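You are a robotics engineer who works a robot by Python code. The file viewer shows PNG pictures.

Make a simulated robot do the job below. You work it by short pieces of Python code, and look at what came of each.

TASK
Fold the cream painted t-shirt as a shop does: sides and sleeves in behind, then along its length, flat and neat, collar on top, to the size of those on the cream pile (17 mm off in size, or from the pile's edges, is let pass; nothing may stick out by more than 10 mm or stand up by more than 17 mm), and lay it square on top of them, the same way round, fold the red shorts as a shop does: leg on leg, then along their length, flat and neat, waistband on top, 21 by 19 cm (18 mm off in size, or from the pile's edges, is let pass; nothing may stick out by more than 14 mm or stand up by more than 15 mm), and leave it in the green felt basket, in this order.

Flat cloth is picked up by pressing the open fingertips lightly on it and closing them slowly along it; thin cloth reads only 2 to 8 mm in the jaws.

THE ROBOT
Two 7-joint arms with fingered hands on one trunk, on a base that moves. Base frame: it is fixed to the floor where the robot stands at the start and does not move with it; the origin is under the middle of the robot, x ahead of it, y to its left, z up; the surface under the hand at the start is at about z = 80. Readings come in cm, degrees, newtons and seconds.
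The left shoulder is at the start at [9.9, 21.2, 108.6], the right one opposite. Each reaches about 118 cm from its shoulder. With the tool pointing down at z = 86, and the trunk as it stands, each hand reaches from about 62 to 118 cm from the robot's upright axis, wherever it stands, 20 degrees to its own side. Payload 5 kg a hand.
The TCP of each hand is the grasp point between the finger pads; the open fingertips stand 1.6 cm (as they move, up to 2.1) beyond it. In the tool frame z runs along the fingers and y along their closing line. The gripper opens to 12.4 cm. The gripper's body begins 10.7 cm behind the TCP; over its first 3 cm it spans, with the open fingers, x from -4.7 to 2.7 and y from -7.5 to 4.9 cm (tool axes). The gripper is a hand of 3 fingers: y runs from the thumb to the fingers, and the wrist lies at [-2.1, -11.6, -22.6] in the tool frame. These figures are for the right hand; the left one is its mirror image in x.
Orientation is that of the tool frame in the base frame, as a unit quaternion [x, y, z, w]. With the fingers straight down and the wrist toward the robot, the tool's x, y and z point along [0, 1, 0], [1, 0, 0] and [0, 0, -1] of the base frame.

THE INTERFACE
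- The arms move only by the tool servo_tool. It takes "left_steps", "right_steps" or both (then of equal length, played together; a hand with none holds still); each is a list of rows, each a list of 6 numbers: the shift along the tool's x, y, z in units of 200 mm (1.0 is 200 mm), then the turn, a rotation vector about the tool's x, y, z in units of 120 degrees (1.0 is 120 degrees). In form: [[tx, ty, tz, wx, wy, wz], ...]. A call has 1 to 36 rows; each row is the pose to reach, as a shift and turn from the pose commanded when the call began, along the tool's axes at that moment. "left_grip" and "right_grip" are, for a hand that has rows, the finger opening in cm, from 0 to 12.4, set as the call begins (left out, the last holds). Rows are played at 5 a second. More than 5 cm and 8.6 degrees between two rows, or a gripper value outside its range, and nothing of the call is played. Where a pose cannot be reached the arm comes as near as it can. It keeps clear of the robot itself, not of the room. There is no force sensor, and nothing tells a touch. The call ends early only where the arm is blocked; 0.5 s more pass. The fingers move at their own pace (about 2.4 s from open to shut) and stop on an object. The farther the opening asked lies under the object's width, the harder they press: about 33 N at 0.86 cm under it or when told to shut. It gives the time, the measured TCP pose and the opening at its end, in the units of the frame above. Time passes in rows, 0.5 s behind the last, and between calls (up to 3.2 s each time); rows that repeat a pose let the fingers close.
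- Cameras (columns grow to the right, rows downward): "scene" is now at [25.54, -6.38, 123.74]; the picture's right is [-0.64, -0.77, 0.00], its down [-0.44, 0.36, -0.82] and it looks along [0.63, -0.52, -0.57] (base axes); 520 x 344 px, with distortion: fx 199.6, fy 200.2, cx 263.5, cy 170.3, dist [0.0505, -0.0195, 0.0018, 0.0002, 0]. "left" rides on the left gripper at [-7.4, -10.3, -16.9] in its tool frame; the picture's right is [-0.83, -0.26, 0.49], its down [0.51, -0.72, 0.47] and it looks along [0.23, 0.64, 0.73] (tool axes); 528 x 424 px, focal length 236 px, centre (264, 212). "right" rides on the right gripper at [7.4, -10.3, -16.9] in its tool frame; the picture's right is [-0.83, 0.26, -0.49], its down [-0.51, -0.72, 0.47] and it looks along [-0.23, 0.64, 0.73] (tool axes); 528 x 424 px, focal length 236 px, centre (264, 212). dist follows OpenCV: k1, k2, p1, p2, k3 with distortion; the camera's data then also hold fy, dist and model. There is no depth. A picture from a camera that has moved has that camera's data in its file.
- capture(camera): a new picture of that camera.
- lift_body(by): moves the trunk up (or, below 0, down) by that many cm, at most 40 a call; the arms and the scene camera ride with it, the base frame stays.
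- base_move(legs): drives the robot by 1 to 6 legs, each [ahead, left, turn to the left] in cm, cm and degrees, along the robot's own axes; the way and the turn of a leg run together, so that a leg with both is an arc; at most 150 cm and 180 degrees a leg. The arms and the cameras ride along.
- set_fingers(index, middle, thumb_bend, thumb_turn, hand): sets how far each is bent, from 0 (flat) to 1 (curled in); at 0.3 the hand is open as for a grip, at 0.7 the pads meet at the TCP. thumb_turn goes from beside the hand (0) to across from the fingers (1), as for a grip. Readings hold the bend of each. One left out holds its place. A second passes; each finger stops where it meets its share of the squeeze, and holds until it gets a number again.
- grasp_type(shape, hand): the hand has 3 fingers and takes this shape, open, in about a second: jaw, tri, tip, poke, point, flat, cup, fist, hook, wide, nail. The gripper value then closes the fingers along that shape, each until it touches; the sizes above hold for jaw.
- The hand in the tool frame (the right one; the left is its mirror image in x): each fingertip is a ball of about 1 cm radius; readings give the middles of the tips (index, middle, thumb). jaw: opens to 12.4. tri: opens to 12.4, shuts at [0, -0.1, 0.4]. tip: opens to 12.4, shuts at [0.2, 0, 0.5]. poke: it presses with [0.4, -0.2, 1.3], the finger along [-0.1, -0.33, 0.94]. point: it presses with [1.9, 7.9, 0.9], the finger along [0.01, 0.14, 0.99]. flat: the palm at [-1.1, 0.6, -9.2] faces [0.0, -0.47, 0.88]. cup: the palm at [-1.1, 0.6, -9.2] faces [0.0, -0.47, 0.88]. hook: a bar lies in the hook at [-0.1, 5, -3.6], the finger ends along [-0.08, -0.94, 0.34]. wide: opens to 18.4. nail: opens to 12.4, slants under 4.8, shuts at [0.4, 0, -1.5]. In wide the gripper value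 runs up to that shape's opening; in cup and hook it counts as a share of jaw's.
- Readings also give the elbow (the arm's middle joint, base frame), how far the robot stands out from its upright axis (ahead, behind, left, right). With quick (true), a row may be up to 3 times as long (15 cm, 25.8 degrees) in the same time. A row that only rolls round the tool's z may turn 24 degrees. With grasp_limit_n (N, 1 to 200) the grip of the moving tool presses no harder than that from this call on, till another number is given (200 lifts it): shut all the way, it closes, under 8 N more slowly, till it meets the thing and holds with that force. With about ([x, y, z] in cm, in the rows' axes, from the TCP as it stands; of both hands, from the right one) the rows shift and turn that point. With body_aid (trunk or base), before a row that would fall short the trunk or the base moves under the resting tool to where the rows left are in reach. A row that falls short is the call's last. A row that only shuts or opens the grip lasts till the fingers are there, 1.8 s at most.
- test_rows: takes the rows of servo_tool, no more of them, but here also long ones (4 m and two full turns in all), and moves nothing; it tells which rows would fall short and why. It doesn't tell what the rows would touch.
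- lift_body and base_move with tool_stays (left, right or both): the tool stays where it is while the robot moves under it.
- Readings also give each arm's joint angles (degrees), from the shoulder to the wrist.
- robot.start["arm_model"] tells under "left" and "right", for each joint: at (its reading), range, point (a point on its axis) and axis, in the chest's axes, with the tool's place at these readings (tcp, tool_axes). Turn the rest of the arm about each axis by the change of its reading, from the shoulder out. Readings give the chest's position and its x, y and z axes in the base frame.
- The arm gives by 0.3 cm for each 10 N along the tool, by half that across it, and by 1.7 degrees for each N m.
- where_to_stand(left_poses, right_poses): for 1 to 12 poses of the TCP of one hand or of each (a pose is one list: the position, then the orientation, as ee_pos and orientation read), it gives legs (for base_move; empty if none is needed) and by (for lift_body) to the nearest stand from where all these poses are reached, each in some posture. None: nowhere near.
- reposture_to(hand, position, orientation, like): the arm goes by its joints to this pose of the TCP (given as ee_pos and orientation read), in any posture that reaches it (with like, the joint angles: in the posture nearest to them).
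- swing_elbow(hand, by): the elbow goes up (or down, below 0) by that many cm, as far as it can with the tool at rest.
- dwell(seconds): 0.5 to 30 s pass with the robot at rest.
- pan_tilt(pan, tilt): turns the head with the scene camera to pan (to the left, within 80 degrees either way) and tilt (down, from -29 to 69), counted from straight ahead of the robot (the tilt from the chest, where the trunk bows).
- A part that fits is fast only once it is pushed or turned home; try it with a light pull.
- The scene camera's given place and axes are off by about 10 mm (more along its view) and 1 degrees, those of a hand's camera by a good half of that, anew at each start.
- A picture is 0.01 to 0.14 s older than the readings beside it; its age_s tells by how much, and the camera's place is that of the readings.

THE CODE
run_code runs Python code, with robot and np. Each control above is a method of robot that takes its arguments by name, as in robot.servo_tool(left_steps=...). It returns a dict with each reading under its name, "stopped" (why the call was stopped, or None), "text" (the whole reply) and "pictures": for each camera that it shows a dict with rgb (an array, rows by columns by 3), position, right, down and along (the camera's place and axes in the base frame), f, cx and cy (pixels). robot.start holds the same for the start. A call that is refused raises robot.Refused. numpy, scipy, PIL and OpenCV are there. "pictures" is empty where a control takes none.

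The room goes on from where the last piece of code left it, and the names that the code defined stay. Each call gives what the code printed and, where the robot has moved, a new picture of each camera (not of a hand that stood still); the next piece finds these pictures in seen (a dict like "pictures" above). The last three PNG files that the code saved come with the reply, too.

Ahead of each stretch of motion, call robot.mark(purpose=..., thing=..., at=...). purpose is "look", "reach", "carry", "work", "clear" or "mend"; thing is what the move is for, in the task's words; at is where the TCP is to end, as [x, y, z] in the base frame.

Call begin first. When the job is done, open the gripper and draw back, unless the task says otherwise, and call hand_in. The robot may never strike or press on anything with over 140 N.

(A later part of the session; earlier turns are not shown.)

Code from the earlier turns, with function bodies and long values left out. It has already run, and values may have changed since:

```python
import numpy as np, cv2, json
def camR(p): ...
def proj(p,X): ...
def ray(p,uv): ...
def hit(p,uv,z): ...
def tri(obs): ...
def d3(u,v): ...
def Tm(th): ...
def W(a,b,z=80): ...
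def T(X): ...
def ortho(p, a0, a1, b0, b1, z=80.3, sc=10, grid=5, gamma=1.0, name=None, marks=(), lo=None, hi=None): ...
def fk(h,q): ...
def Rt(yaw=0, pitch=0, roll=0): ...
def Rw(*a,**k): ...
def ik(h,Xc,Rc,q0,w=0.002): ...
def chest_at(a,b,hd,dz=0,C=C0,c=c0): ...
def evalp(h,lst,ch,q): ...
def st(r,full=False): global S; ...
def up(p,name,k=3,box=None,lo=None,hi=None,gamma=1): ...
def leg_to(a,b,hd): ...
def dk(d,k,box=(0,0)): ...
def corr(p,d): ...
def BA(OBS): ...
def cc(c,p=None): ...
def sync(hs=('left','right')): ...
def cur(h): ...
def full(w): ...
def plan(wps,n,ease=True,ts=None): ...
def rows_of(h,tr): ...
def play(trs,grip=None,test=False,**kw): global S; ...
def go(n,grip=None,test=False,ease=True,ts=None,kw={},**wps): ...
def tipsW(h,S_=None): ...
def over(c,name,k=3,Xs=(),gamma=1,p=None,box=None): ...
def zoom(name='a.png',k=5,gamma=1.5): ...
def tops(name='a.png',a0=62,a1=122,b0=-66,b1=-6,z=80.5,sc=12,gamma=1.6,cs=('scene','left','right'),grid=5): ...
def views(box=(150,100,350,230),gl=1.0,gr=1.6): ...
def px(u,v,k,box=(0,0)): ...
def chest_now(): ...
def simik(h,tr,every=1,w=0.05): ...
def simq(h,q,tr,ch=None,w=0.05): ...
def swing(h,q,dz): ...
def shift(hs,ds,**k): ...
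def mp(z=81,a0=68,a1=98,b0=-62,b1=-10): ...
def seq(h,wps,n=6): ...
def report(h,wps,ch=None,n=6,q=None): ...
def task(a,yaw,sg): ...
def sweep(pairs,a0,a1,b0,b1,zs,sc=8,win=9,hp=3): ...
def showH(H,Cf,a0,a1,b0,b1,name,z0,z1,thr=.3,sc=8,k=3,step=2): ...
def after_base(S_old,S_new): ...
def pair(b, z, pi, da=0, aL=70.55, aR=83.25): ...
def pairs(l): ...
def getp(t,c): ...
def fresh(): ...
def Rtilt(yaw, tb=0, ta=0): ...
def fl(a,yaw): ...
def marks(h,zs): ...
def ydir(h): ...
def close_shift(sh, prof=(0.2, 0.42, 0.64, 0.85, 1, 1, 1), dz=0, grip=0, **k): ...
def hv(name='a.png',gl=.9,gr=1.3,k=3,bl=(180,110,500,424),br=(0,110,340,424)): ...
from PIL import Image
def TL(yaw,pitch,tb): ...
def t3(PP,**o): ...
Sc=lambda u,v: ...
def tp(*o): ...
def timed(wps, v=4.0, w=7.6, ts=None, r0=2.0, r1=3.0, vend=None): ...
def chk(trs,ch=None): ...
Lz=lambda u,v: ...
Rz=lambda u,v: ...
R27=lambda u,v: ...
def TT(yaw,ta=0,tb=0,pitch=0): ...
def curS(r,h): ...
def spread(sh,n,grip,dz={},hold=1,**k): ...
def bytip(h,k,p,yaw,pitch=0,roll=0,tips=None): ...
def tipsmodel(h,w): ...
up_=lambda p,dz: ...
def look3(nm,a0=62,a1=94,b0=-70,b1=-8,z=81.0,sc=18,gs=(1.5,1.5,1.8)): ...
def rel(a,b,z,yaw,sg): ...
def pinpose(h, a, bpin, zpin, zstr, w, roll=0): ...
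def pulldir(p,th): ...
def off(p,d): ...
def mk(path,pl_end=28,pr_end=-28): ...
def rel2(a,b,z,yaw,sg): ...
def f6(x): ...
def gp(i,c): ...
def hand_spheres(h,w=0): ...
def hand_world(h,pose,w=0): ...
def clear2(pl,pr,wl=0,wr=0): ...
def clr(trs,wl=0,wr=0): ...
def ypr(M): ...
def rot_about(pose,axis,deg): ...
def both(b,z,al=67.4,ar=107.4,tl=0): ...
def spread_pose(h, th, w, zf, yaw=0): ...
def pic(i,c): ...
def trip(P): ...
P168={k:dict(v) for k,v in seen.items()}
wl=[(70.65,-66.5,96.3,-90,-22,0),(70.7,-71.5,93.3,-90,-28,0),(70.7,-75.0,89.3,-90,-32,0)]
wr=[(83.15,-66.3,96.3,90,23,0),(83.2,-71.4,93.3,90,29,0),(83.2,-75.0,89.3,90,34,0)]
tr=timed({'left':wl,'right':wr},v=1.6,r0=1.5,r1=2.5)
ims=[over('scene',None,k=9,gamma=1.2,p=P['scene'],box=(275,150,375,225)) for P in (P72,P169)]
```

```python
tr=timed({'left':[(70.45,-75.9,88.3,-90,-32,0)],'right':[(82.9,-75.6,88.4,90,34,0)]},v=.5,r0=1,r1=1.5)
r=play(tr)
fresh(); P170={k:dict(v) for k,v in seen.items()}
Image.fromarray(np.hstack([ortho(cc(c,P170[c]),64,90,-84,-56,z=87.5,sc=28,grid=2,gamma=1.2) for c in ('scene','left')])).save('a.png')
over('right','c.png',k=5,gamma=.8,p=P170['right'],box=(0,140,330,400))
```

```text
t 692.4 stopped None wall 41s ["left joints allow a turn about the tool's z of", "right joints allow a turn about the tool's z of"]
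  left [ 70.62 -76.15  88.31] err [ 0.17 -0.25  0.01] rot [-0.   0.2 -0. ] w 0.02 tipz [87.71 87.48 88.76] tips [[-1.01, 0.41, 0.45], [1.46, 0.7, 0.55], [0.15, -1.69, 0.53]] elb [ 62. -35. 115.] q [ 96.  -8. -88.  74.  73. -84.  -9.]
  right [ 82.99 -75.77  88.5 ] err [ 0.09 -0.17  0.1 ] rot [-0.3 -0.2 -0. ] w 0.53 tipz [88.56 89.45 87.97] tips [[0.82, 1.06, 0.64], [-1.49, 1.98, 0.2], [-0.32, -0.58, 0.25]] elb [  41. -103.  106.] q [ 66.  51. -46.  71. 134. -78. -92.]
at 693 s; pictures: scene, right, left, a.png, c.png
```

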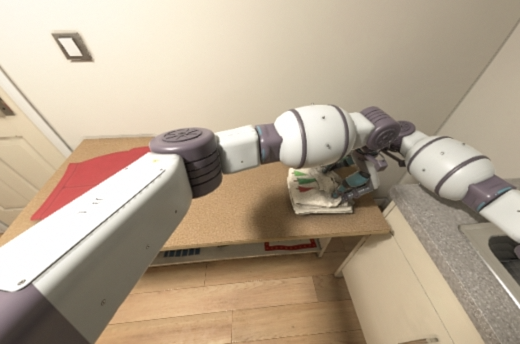

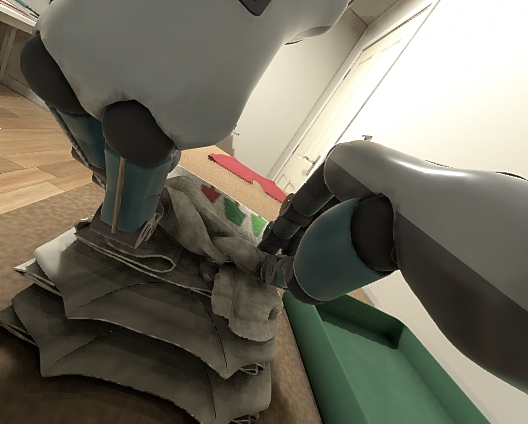

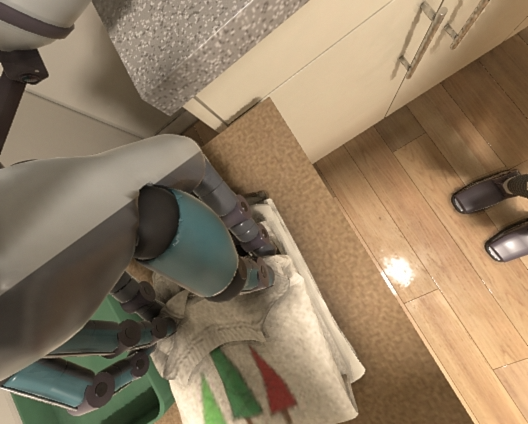

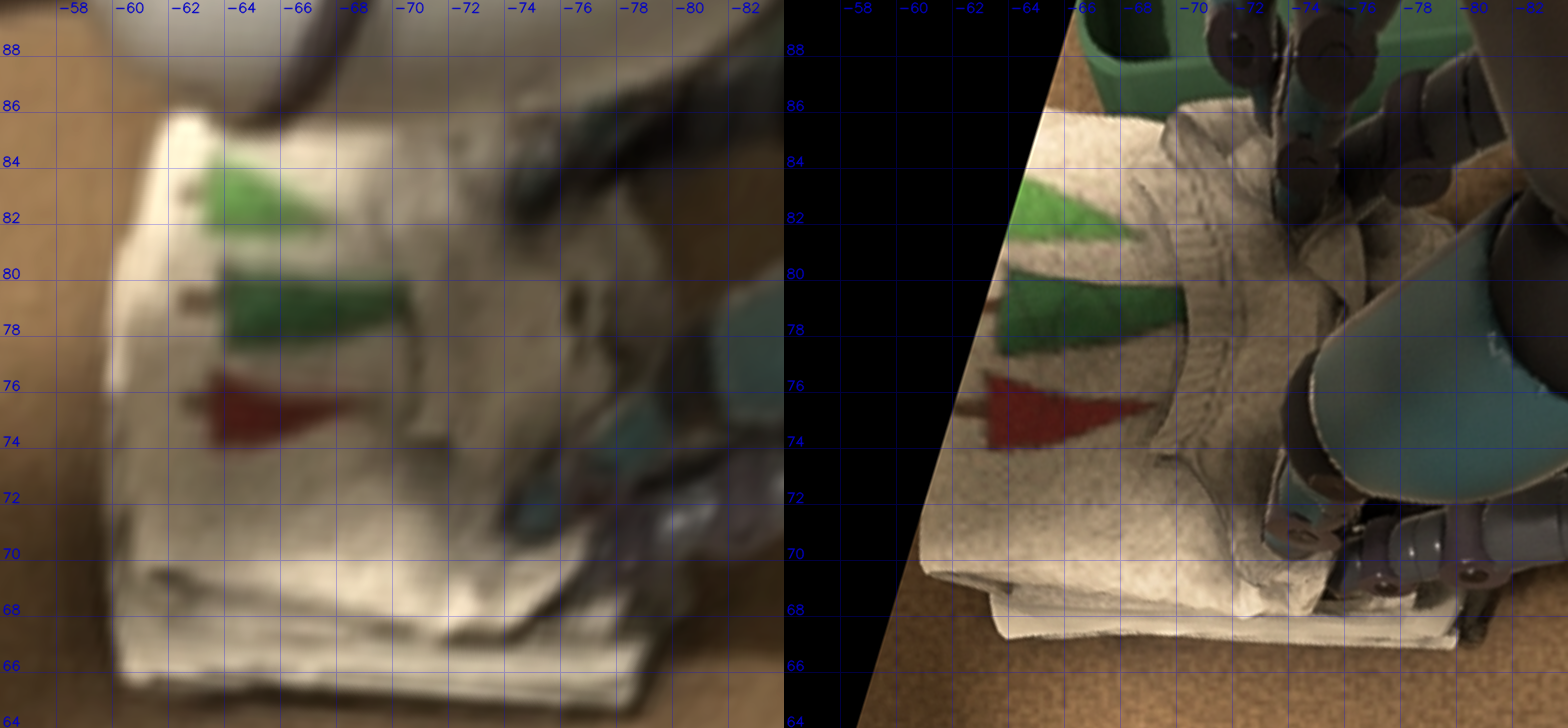

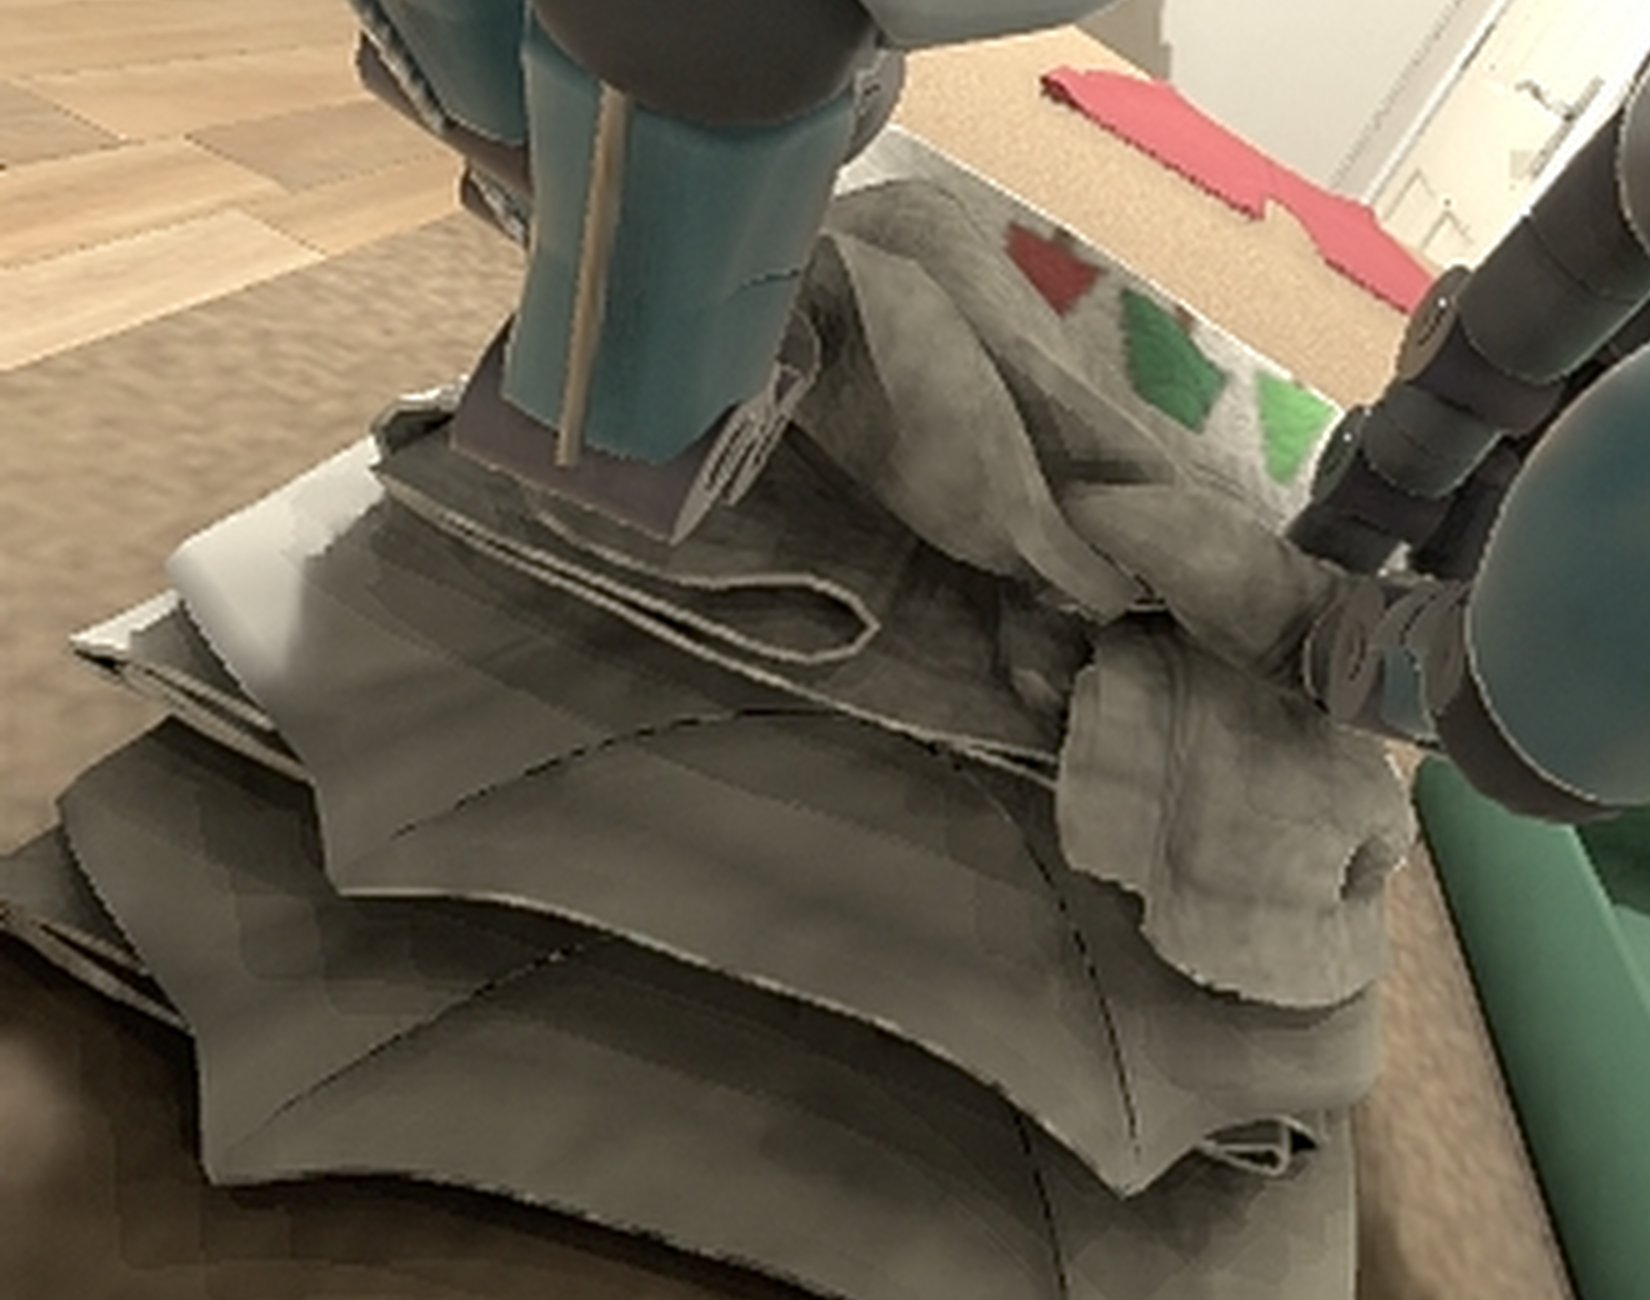

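```python
robot.mark(purpose="clear",thing="cream painted t-shirt",at=[float(x) for x in W(70.45,-80.9,95.3)])
RL=rel(70.45,-75.9,88.3,-90,-1); RR=rel(82.9,-75.6,88.4,90,1)
tr={'left':np.array(RL[:5],float),'right':np.array(RR[:5],float)}
r=play(tr,grip=2.5)
fresh(); P171={k:dict(v) for k,v in seen.items()}
Image.fromarray(np.hstack([ortho(cc(c,P171[c]),64,90,-86,-56,z=87.5,sc=28,grid=2,gamma=1.2) for c in ('scene','left')])).save('a.png')
over('right','c.png',k=5,gamma=.8,p=P171['right'],box=(0,140,330,400))
over('left','b.png',k=5,gamma=1.0,p=P171['left'],box=(60,160,400,424))
```

```text
t 694.0 stopped None wall 26s ["left joints allow a turn about the tool's z of", "right joints allow a turn about the tool's z of"]
  left [ 70.48 -78.81  89.22] err [ 0.03 -0.11  0.12] rot [ 0.   0.2 -0.1] w 2.58 tipz [87.96 88.01 89.82] tips [[-0.78, 2.25, 0.52], [1.49, 2.17, 0.5], [0.06, -2.35, 0.22]] elb [ 63. -33. 115.] q [ 96.  -4. -87.  78.  75. -74.  -9.]
  right [ 82.92 -78.44  89.39] err [ 0.02 -0.04  0.19] rot [ 0.2 -0.1  0.1] w 2.65 tipz [89.67 89.69 88.27] tips [[0.74, 2.21, 0.5], [-1.6, 2.2, 0.48], [0.07, -2.45, 0.31]] elb [  41. -105.  110.] q [ 71.  54. -52.  76. 124. -76. -85.]
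at 694 s; pictures: scene, right, left, a.png, c.png, b.png
```

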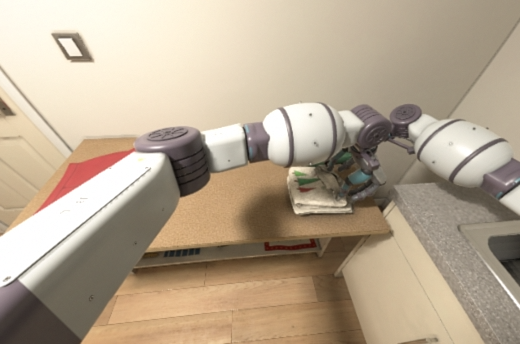

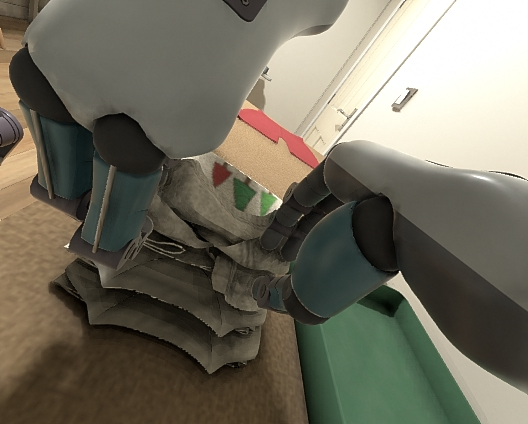

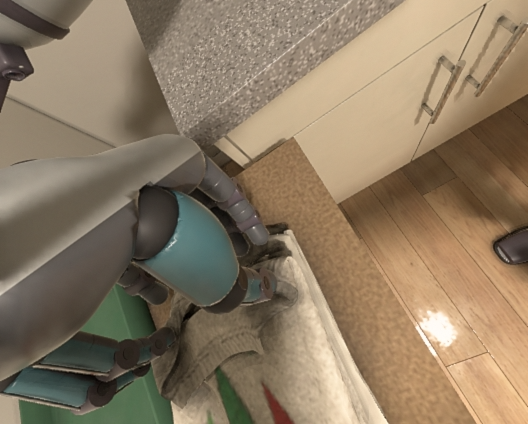

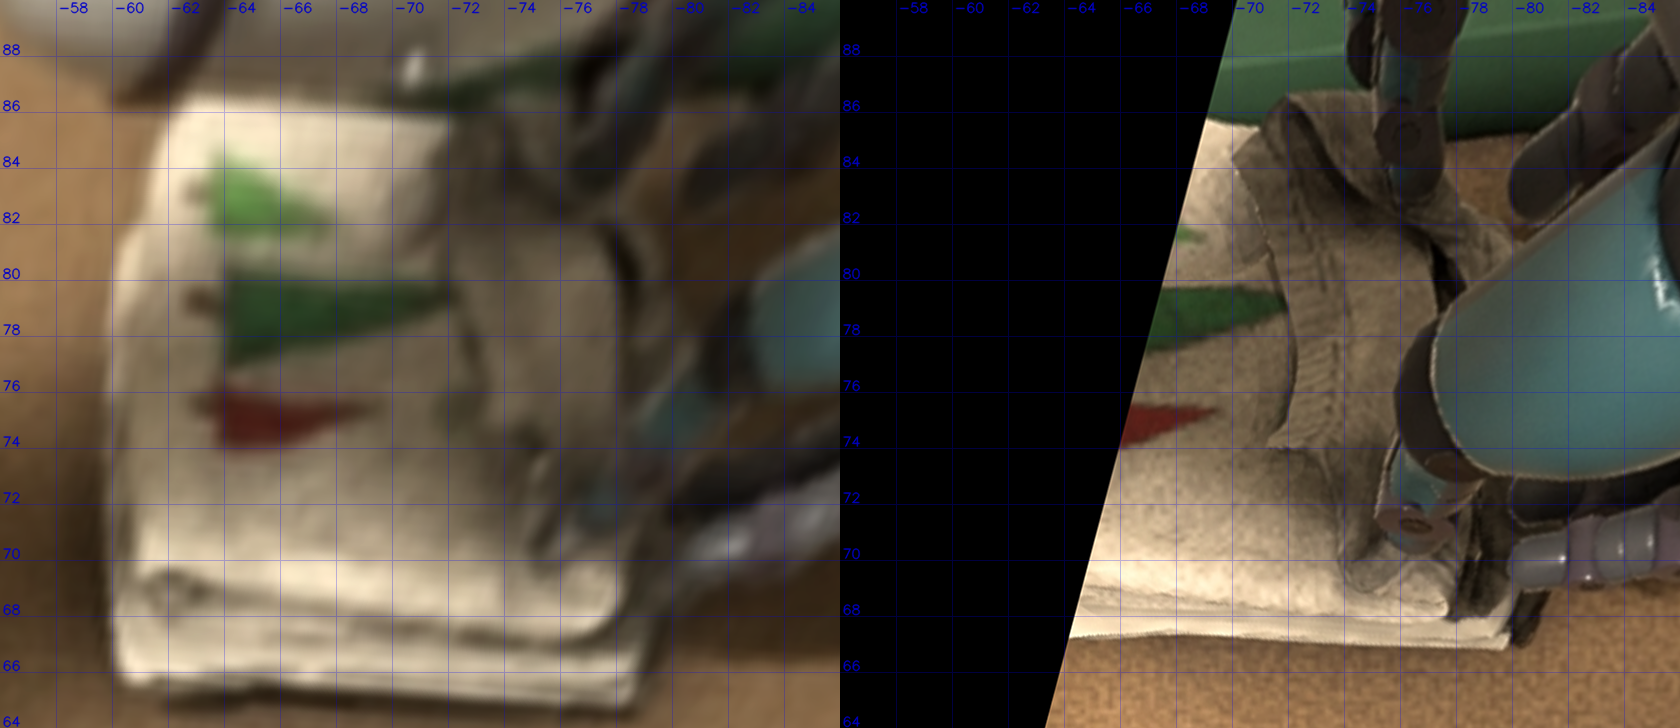

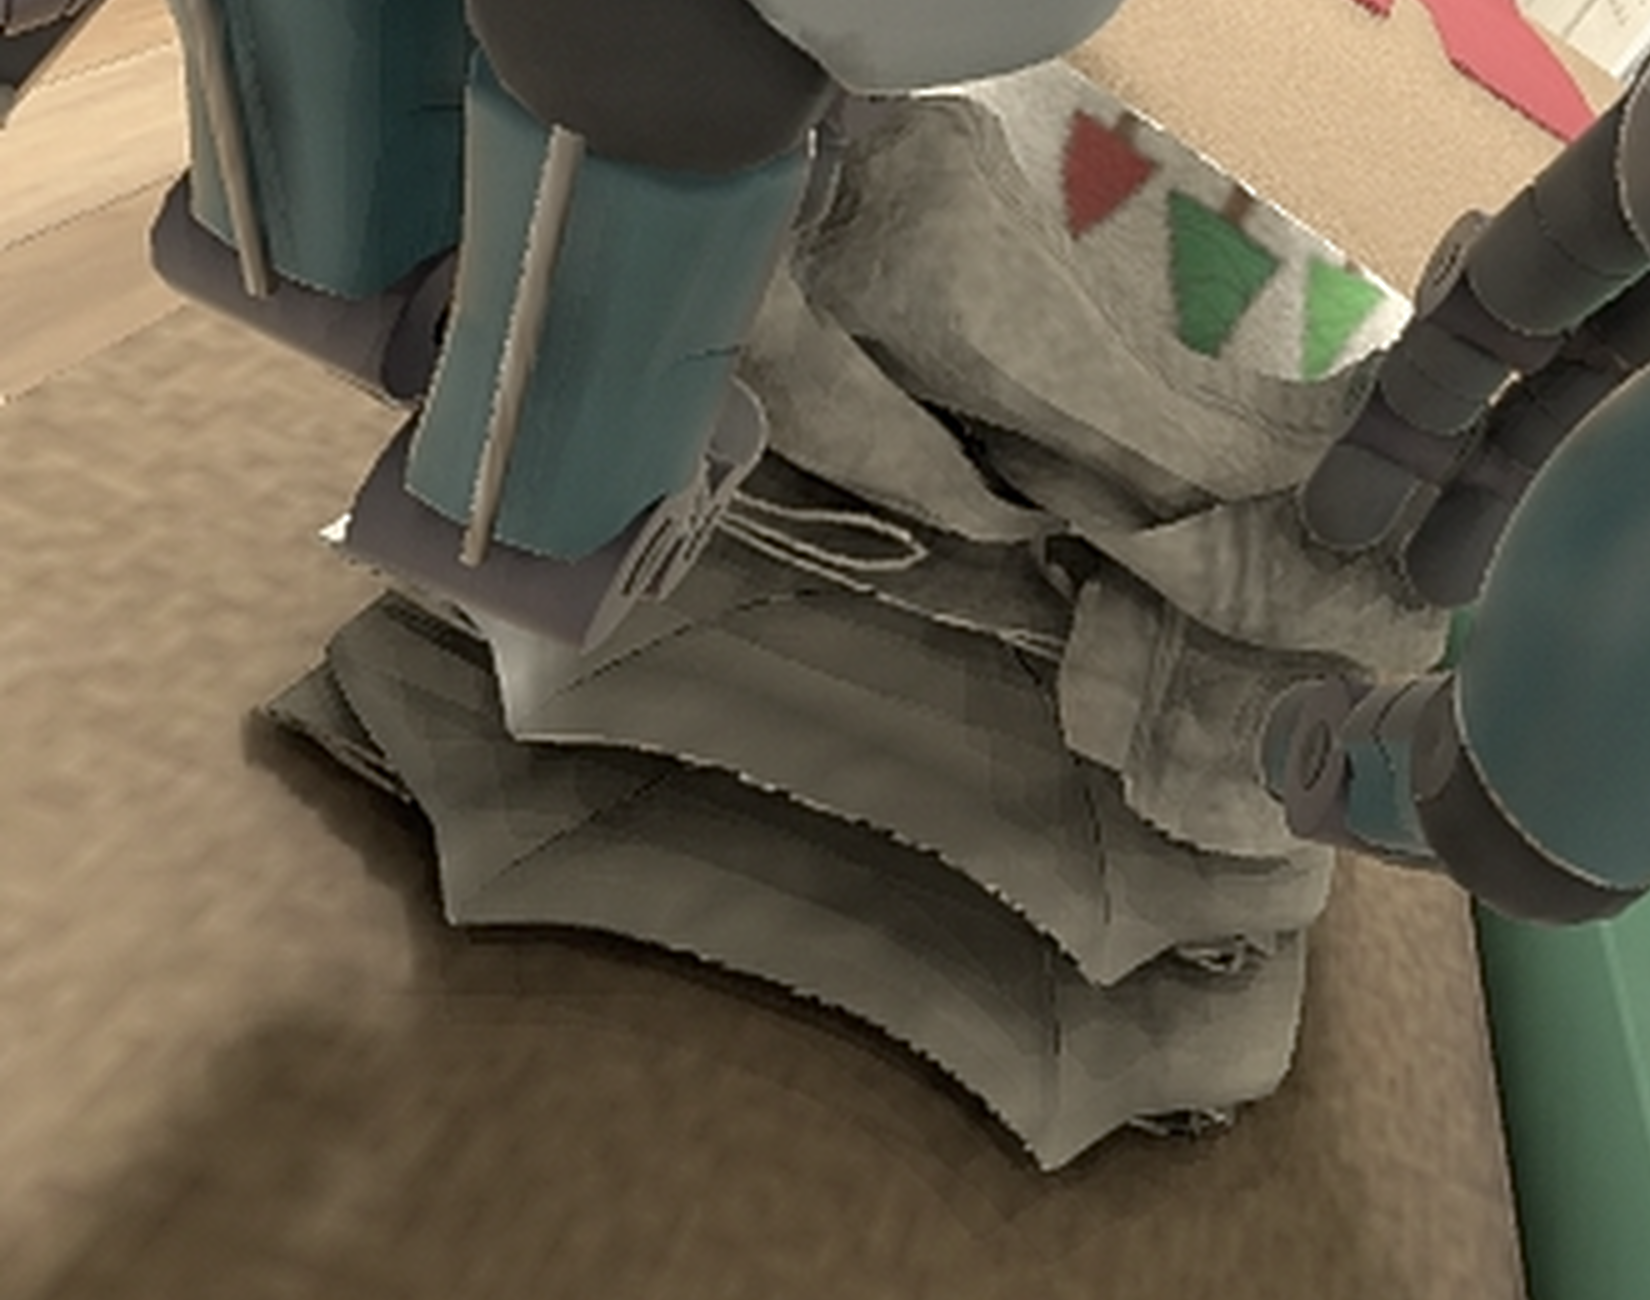

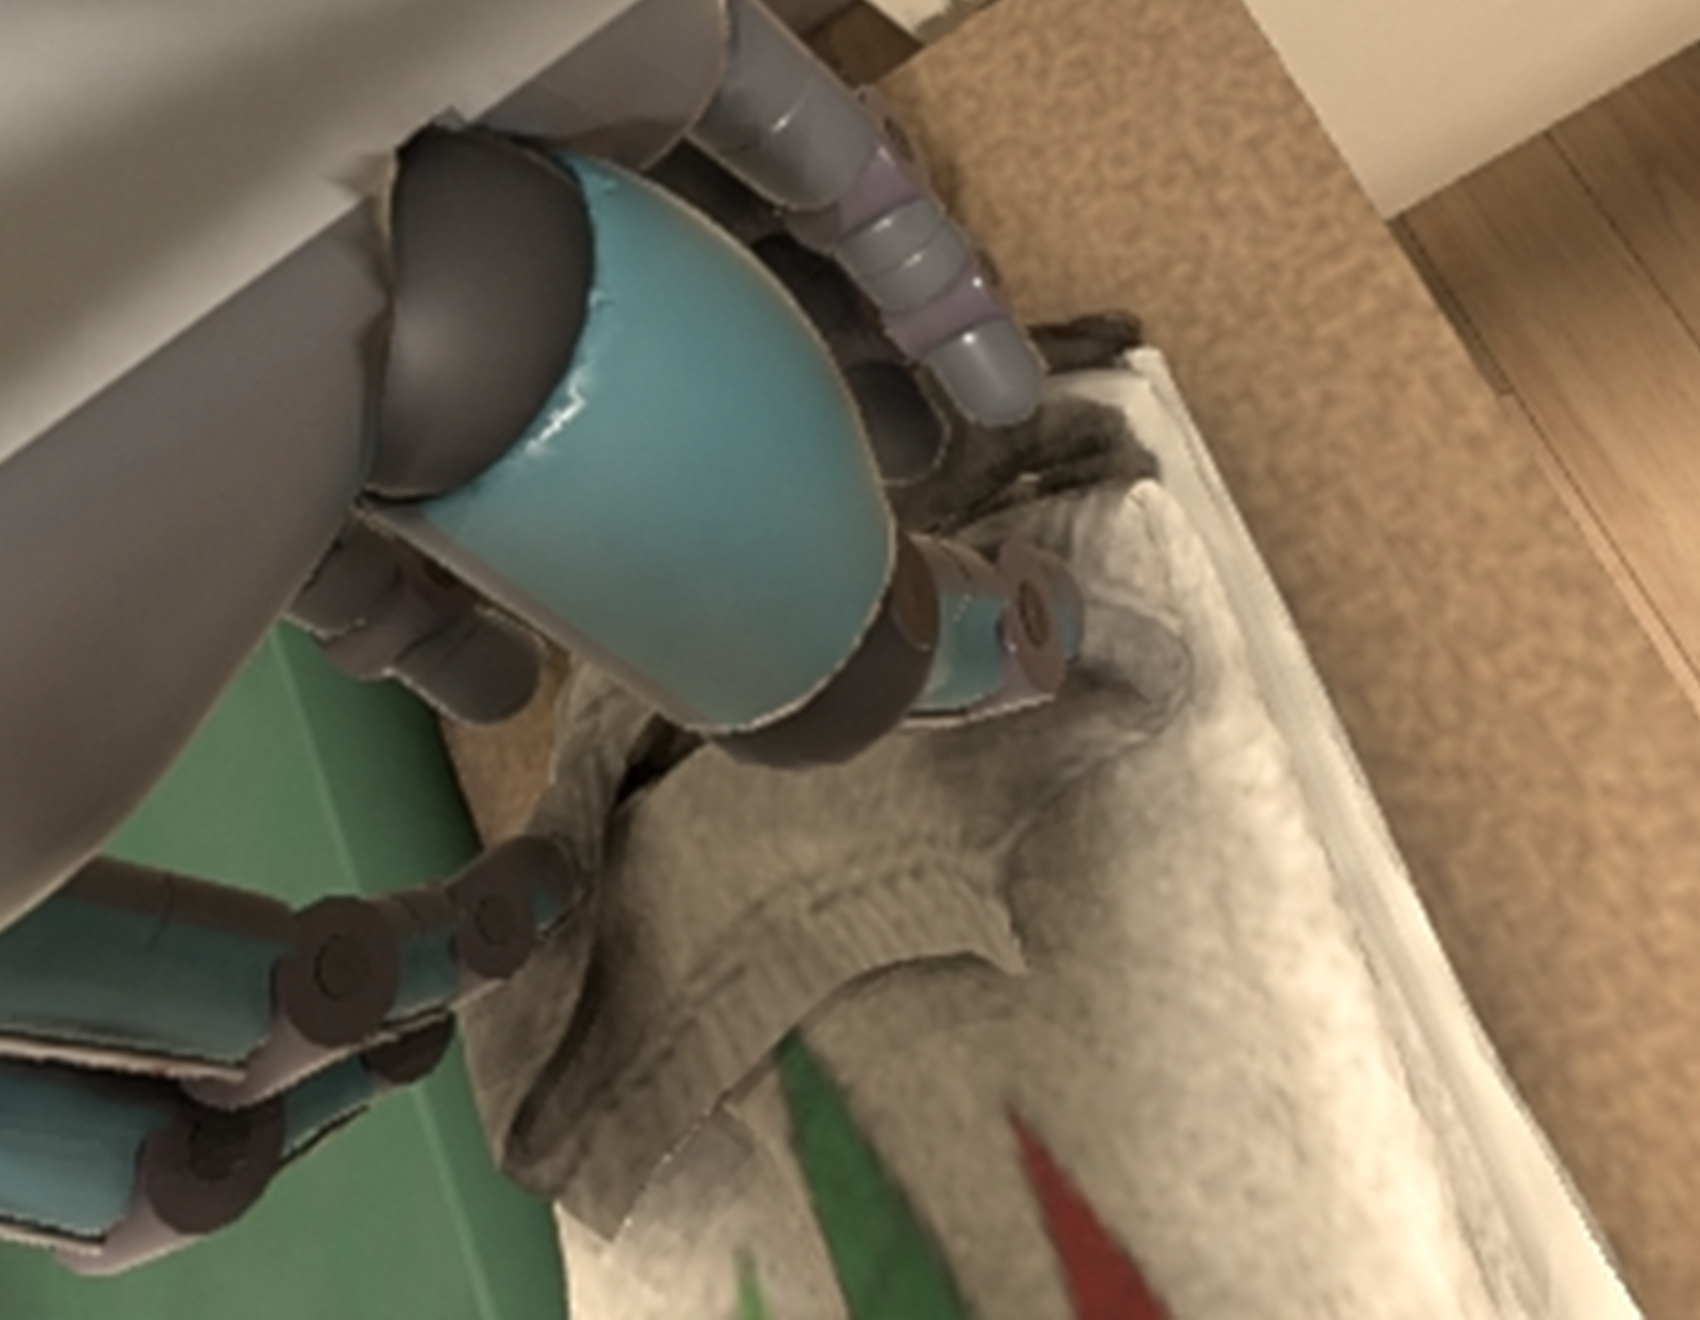

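```python
tr={'left':np.array(RL[5:9],float),'right':np.array(RR[5:9],float)}
r=play(tr)
fresh(); P172={k:dict(v) for k,v in seen.items()}
Image.fromarray(np.hstack([ortho(cc(c,P172[c]),64,90,-88,-56,z=87,sc=28,grid=2,gamma=1.2) for c in ('scene','right')])).save('a.png')
over('right','c.png',k=5,gamma=.8,p=P172['right'],box=(0,140,330,400))
over('left','b.png',k=5,gamma=1.0,p=P172['left'],box=(60,160,400,424))
```

```text
t 695.4 stopped None wall 13s ["left joints allow a turn about the tool's z of", "right joints allow a turn about the tool's z of"]
  left [ 70.56 -81.65  92.91] err [ 0.11 -0.05  0.01] rot [-0.1  0.1  0.1] w 2.57 tipz [92.12 92.15 92.88] tips [[-0.78, 2.25, 0.52], [1.49, 2.17, 0.5], [0.09, -2.31, 0.31]] elb [ 64. -29. 116.] q [ 97.  -1. -85.  82.  78. -63.  -9.]
  right [ 82.96 -81.53  93.03] err [ 0.06 -0.23  0.03] rot [ 0.1 -0.1  0.1] w 2.65 tipz [92.8  92.82 92.43] tips [[0.74, 2.21, 0.5], [-1.6, 2.2, 0.48], [0.07, -2.45, 0.31]] elb [  42. -106.  114.] q [ 78.  57. -55.  81. 114. -79. -76.]
at 696 s; pictures: scene, right, left, a.png, c.png, b.png
```

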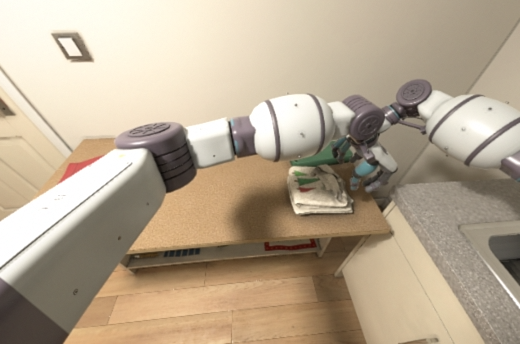

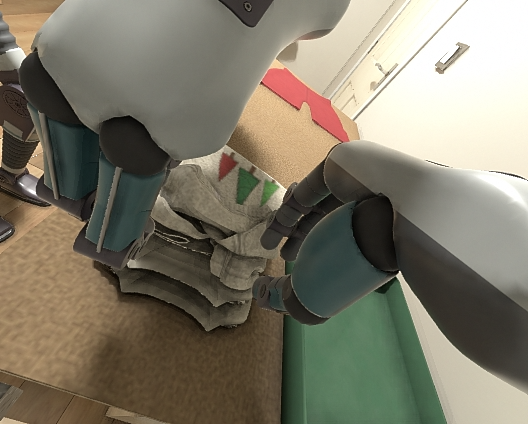

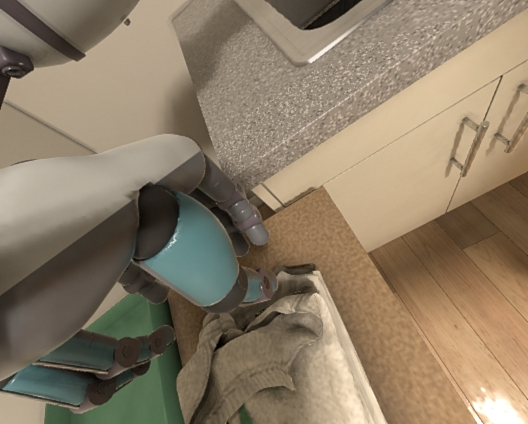

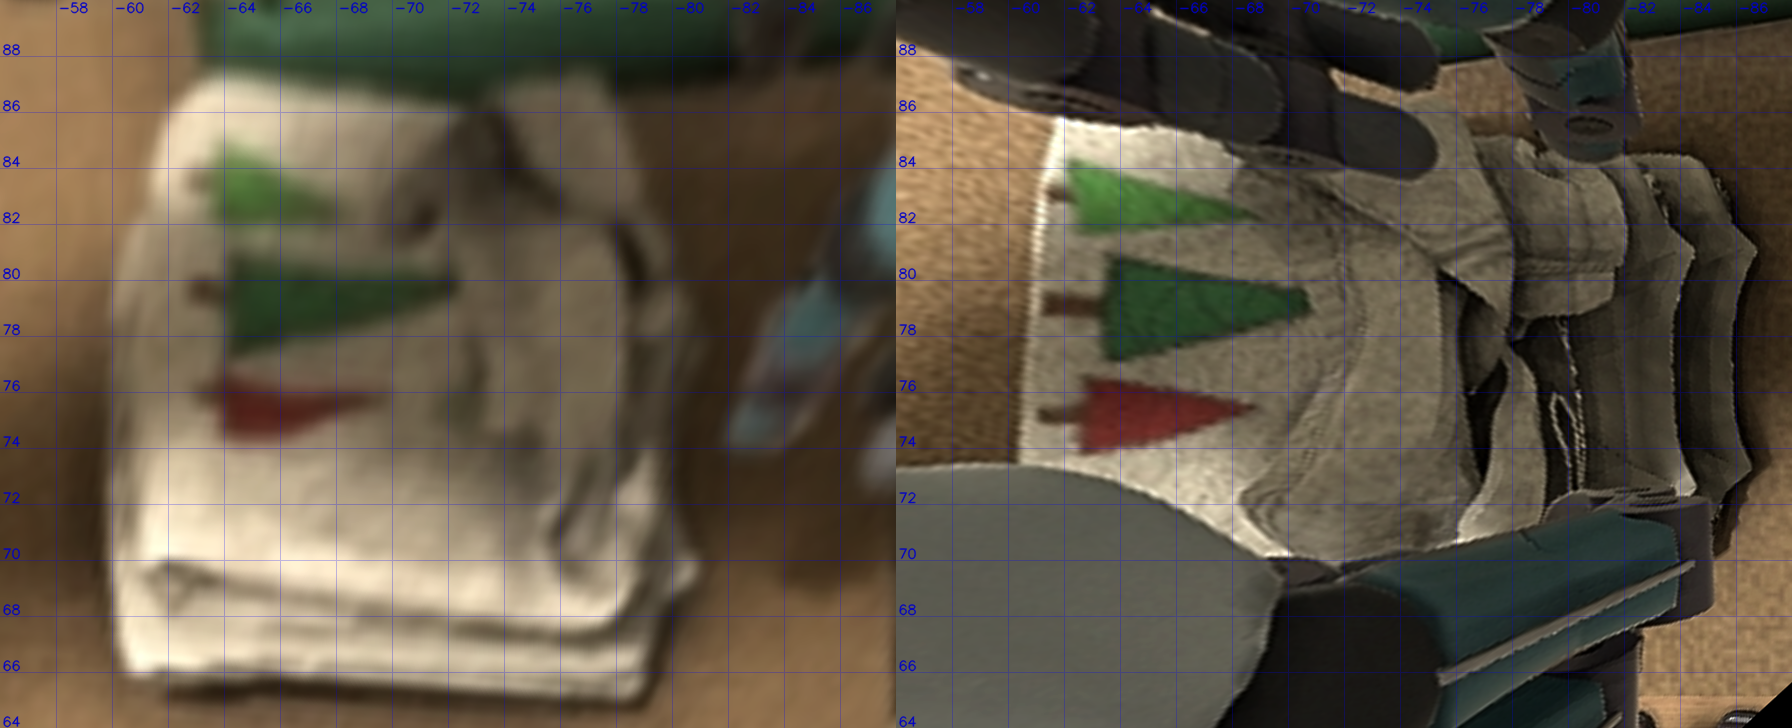

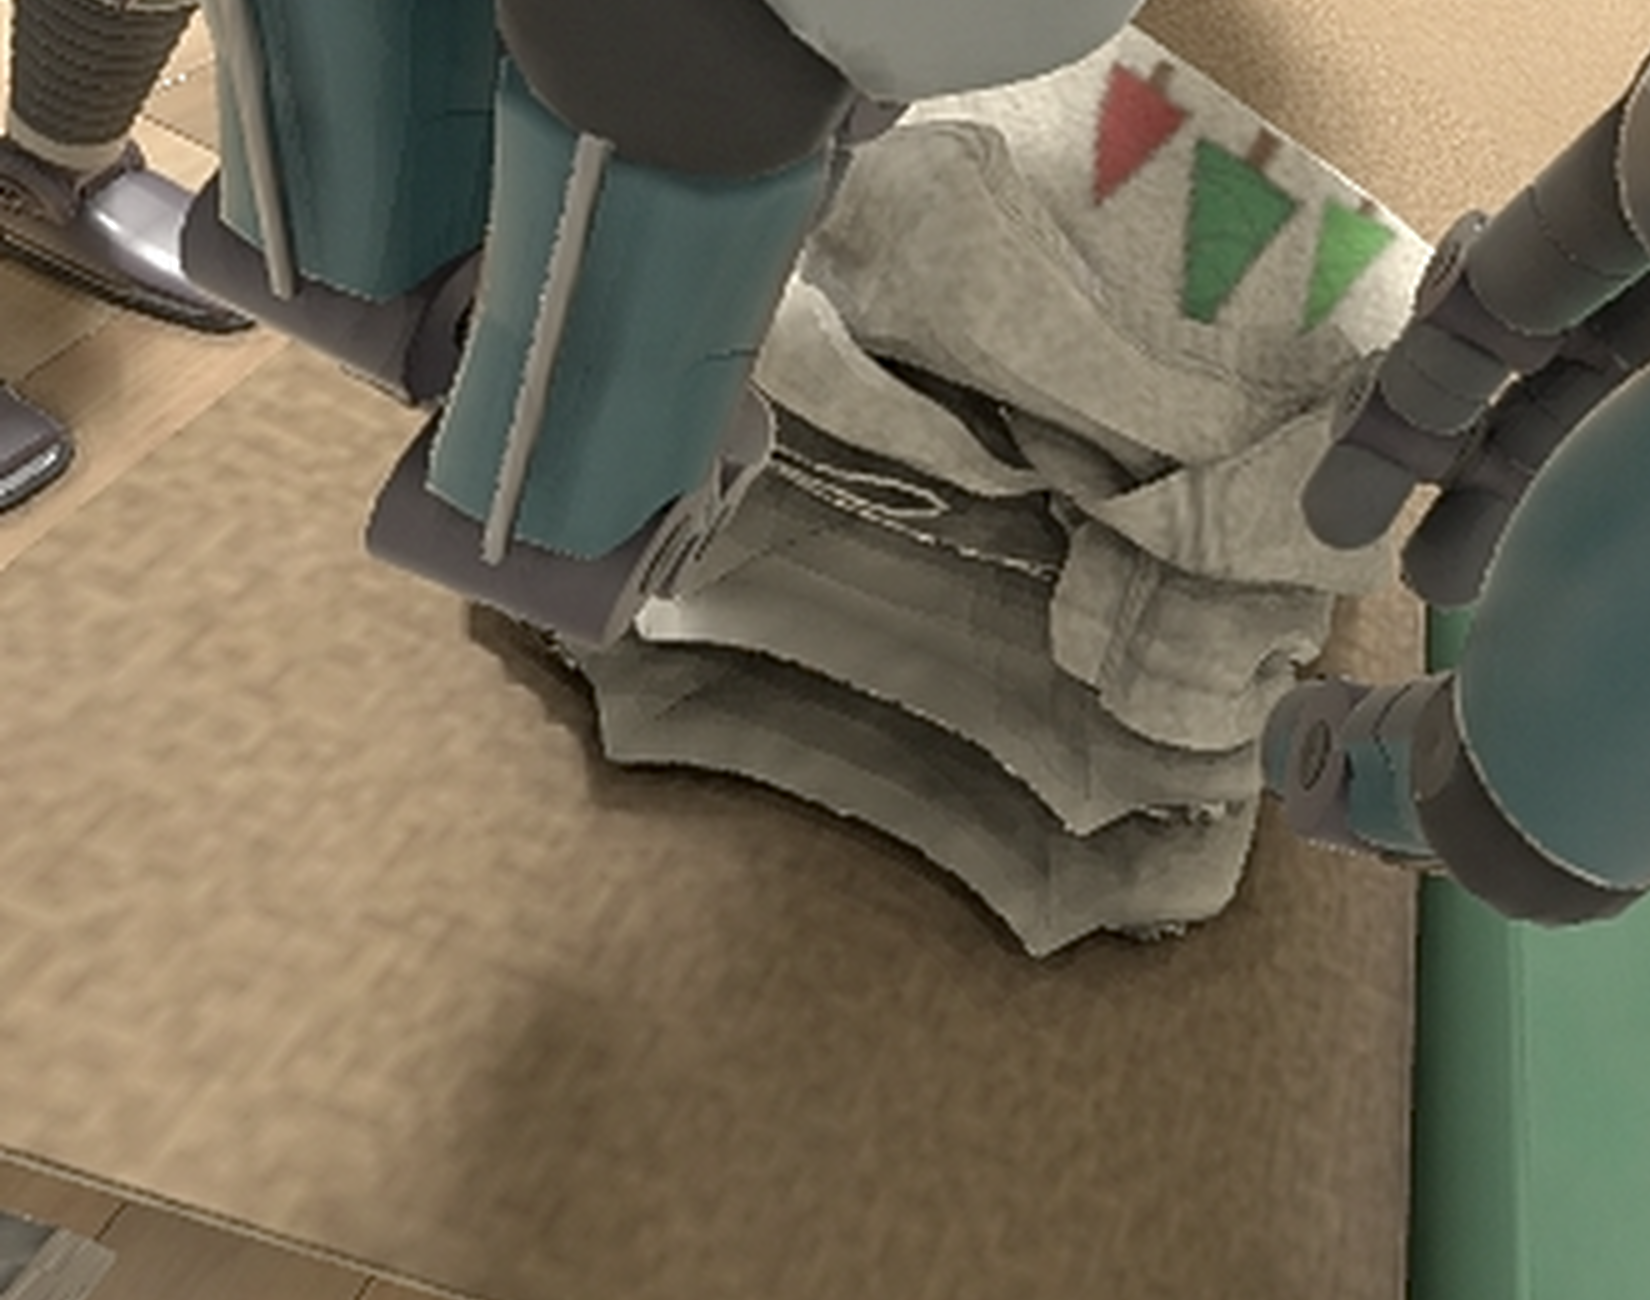

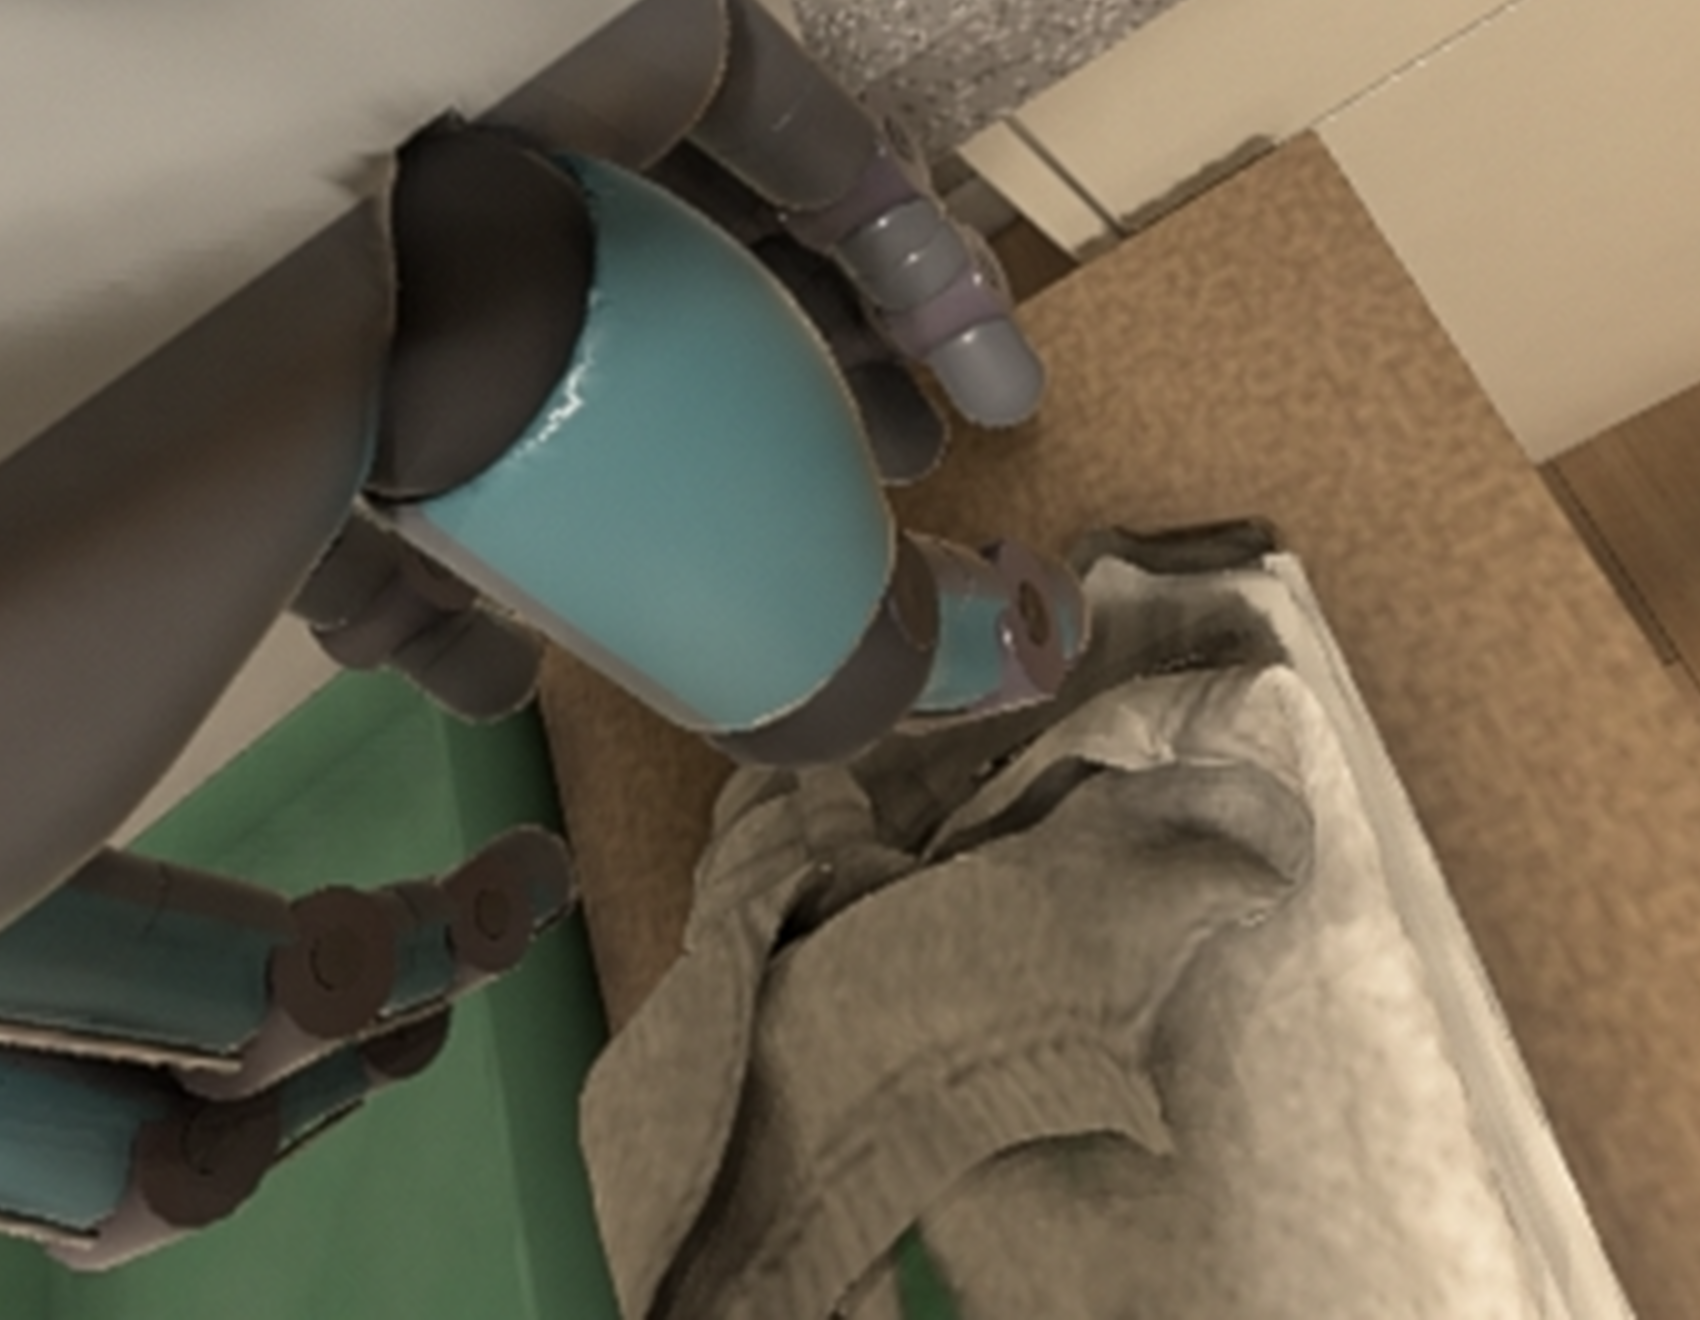

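```python
over('left','b.png',k=6,gamma=1.0,p=P172['left'],box=(150,270,400,424))
over('right','c.png',k=10,gamma=.9,p=P172['right'],box=(140,140,300,290))
over('scene','a.png',k=16,gamma=1.1,p=P172['scene'],box=(280,158,365,222))
```

```text
at 696 s; pictures: b.png, c.png, a.png
```

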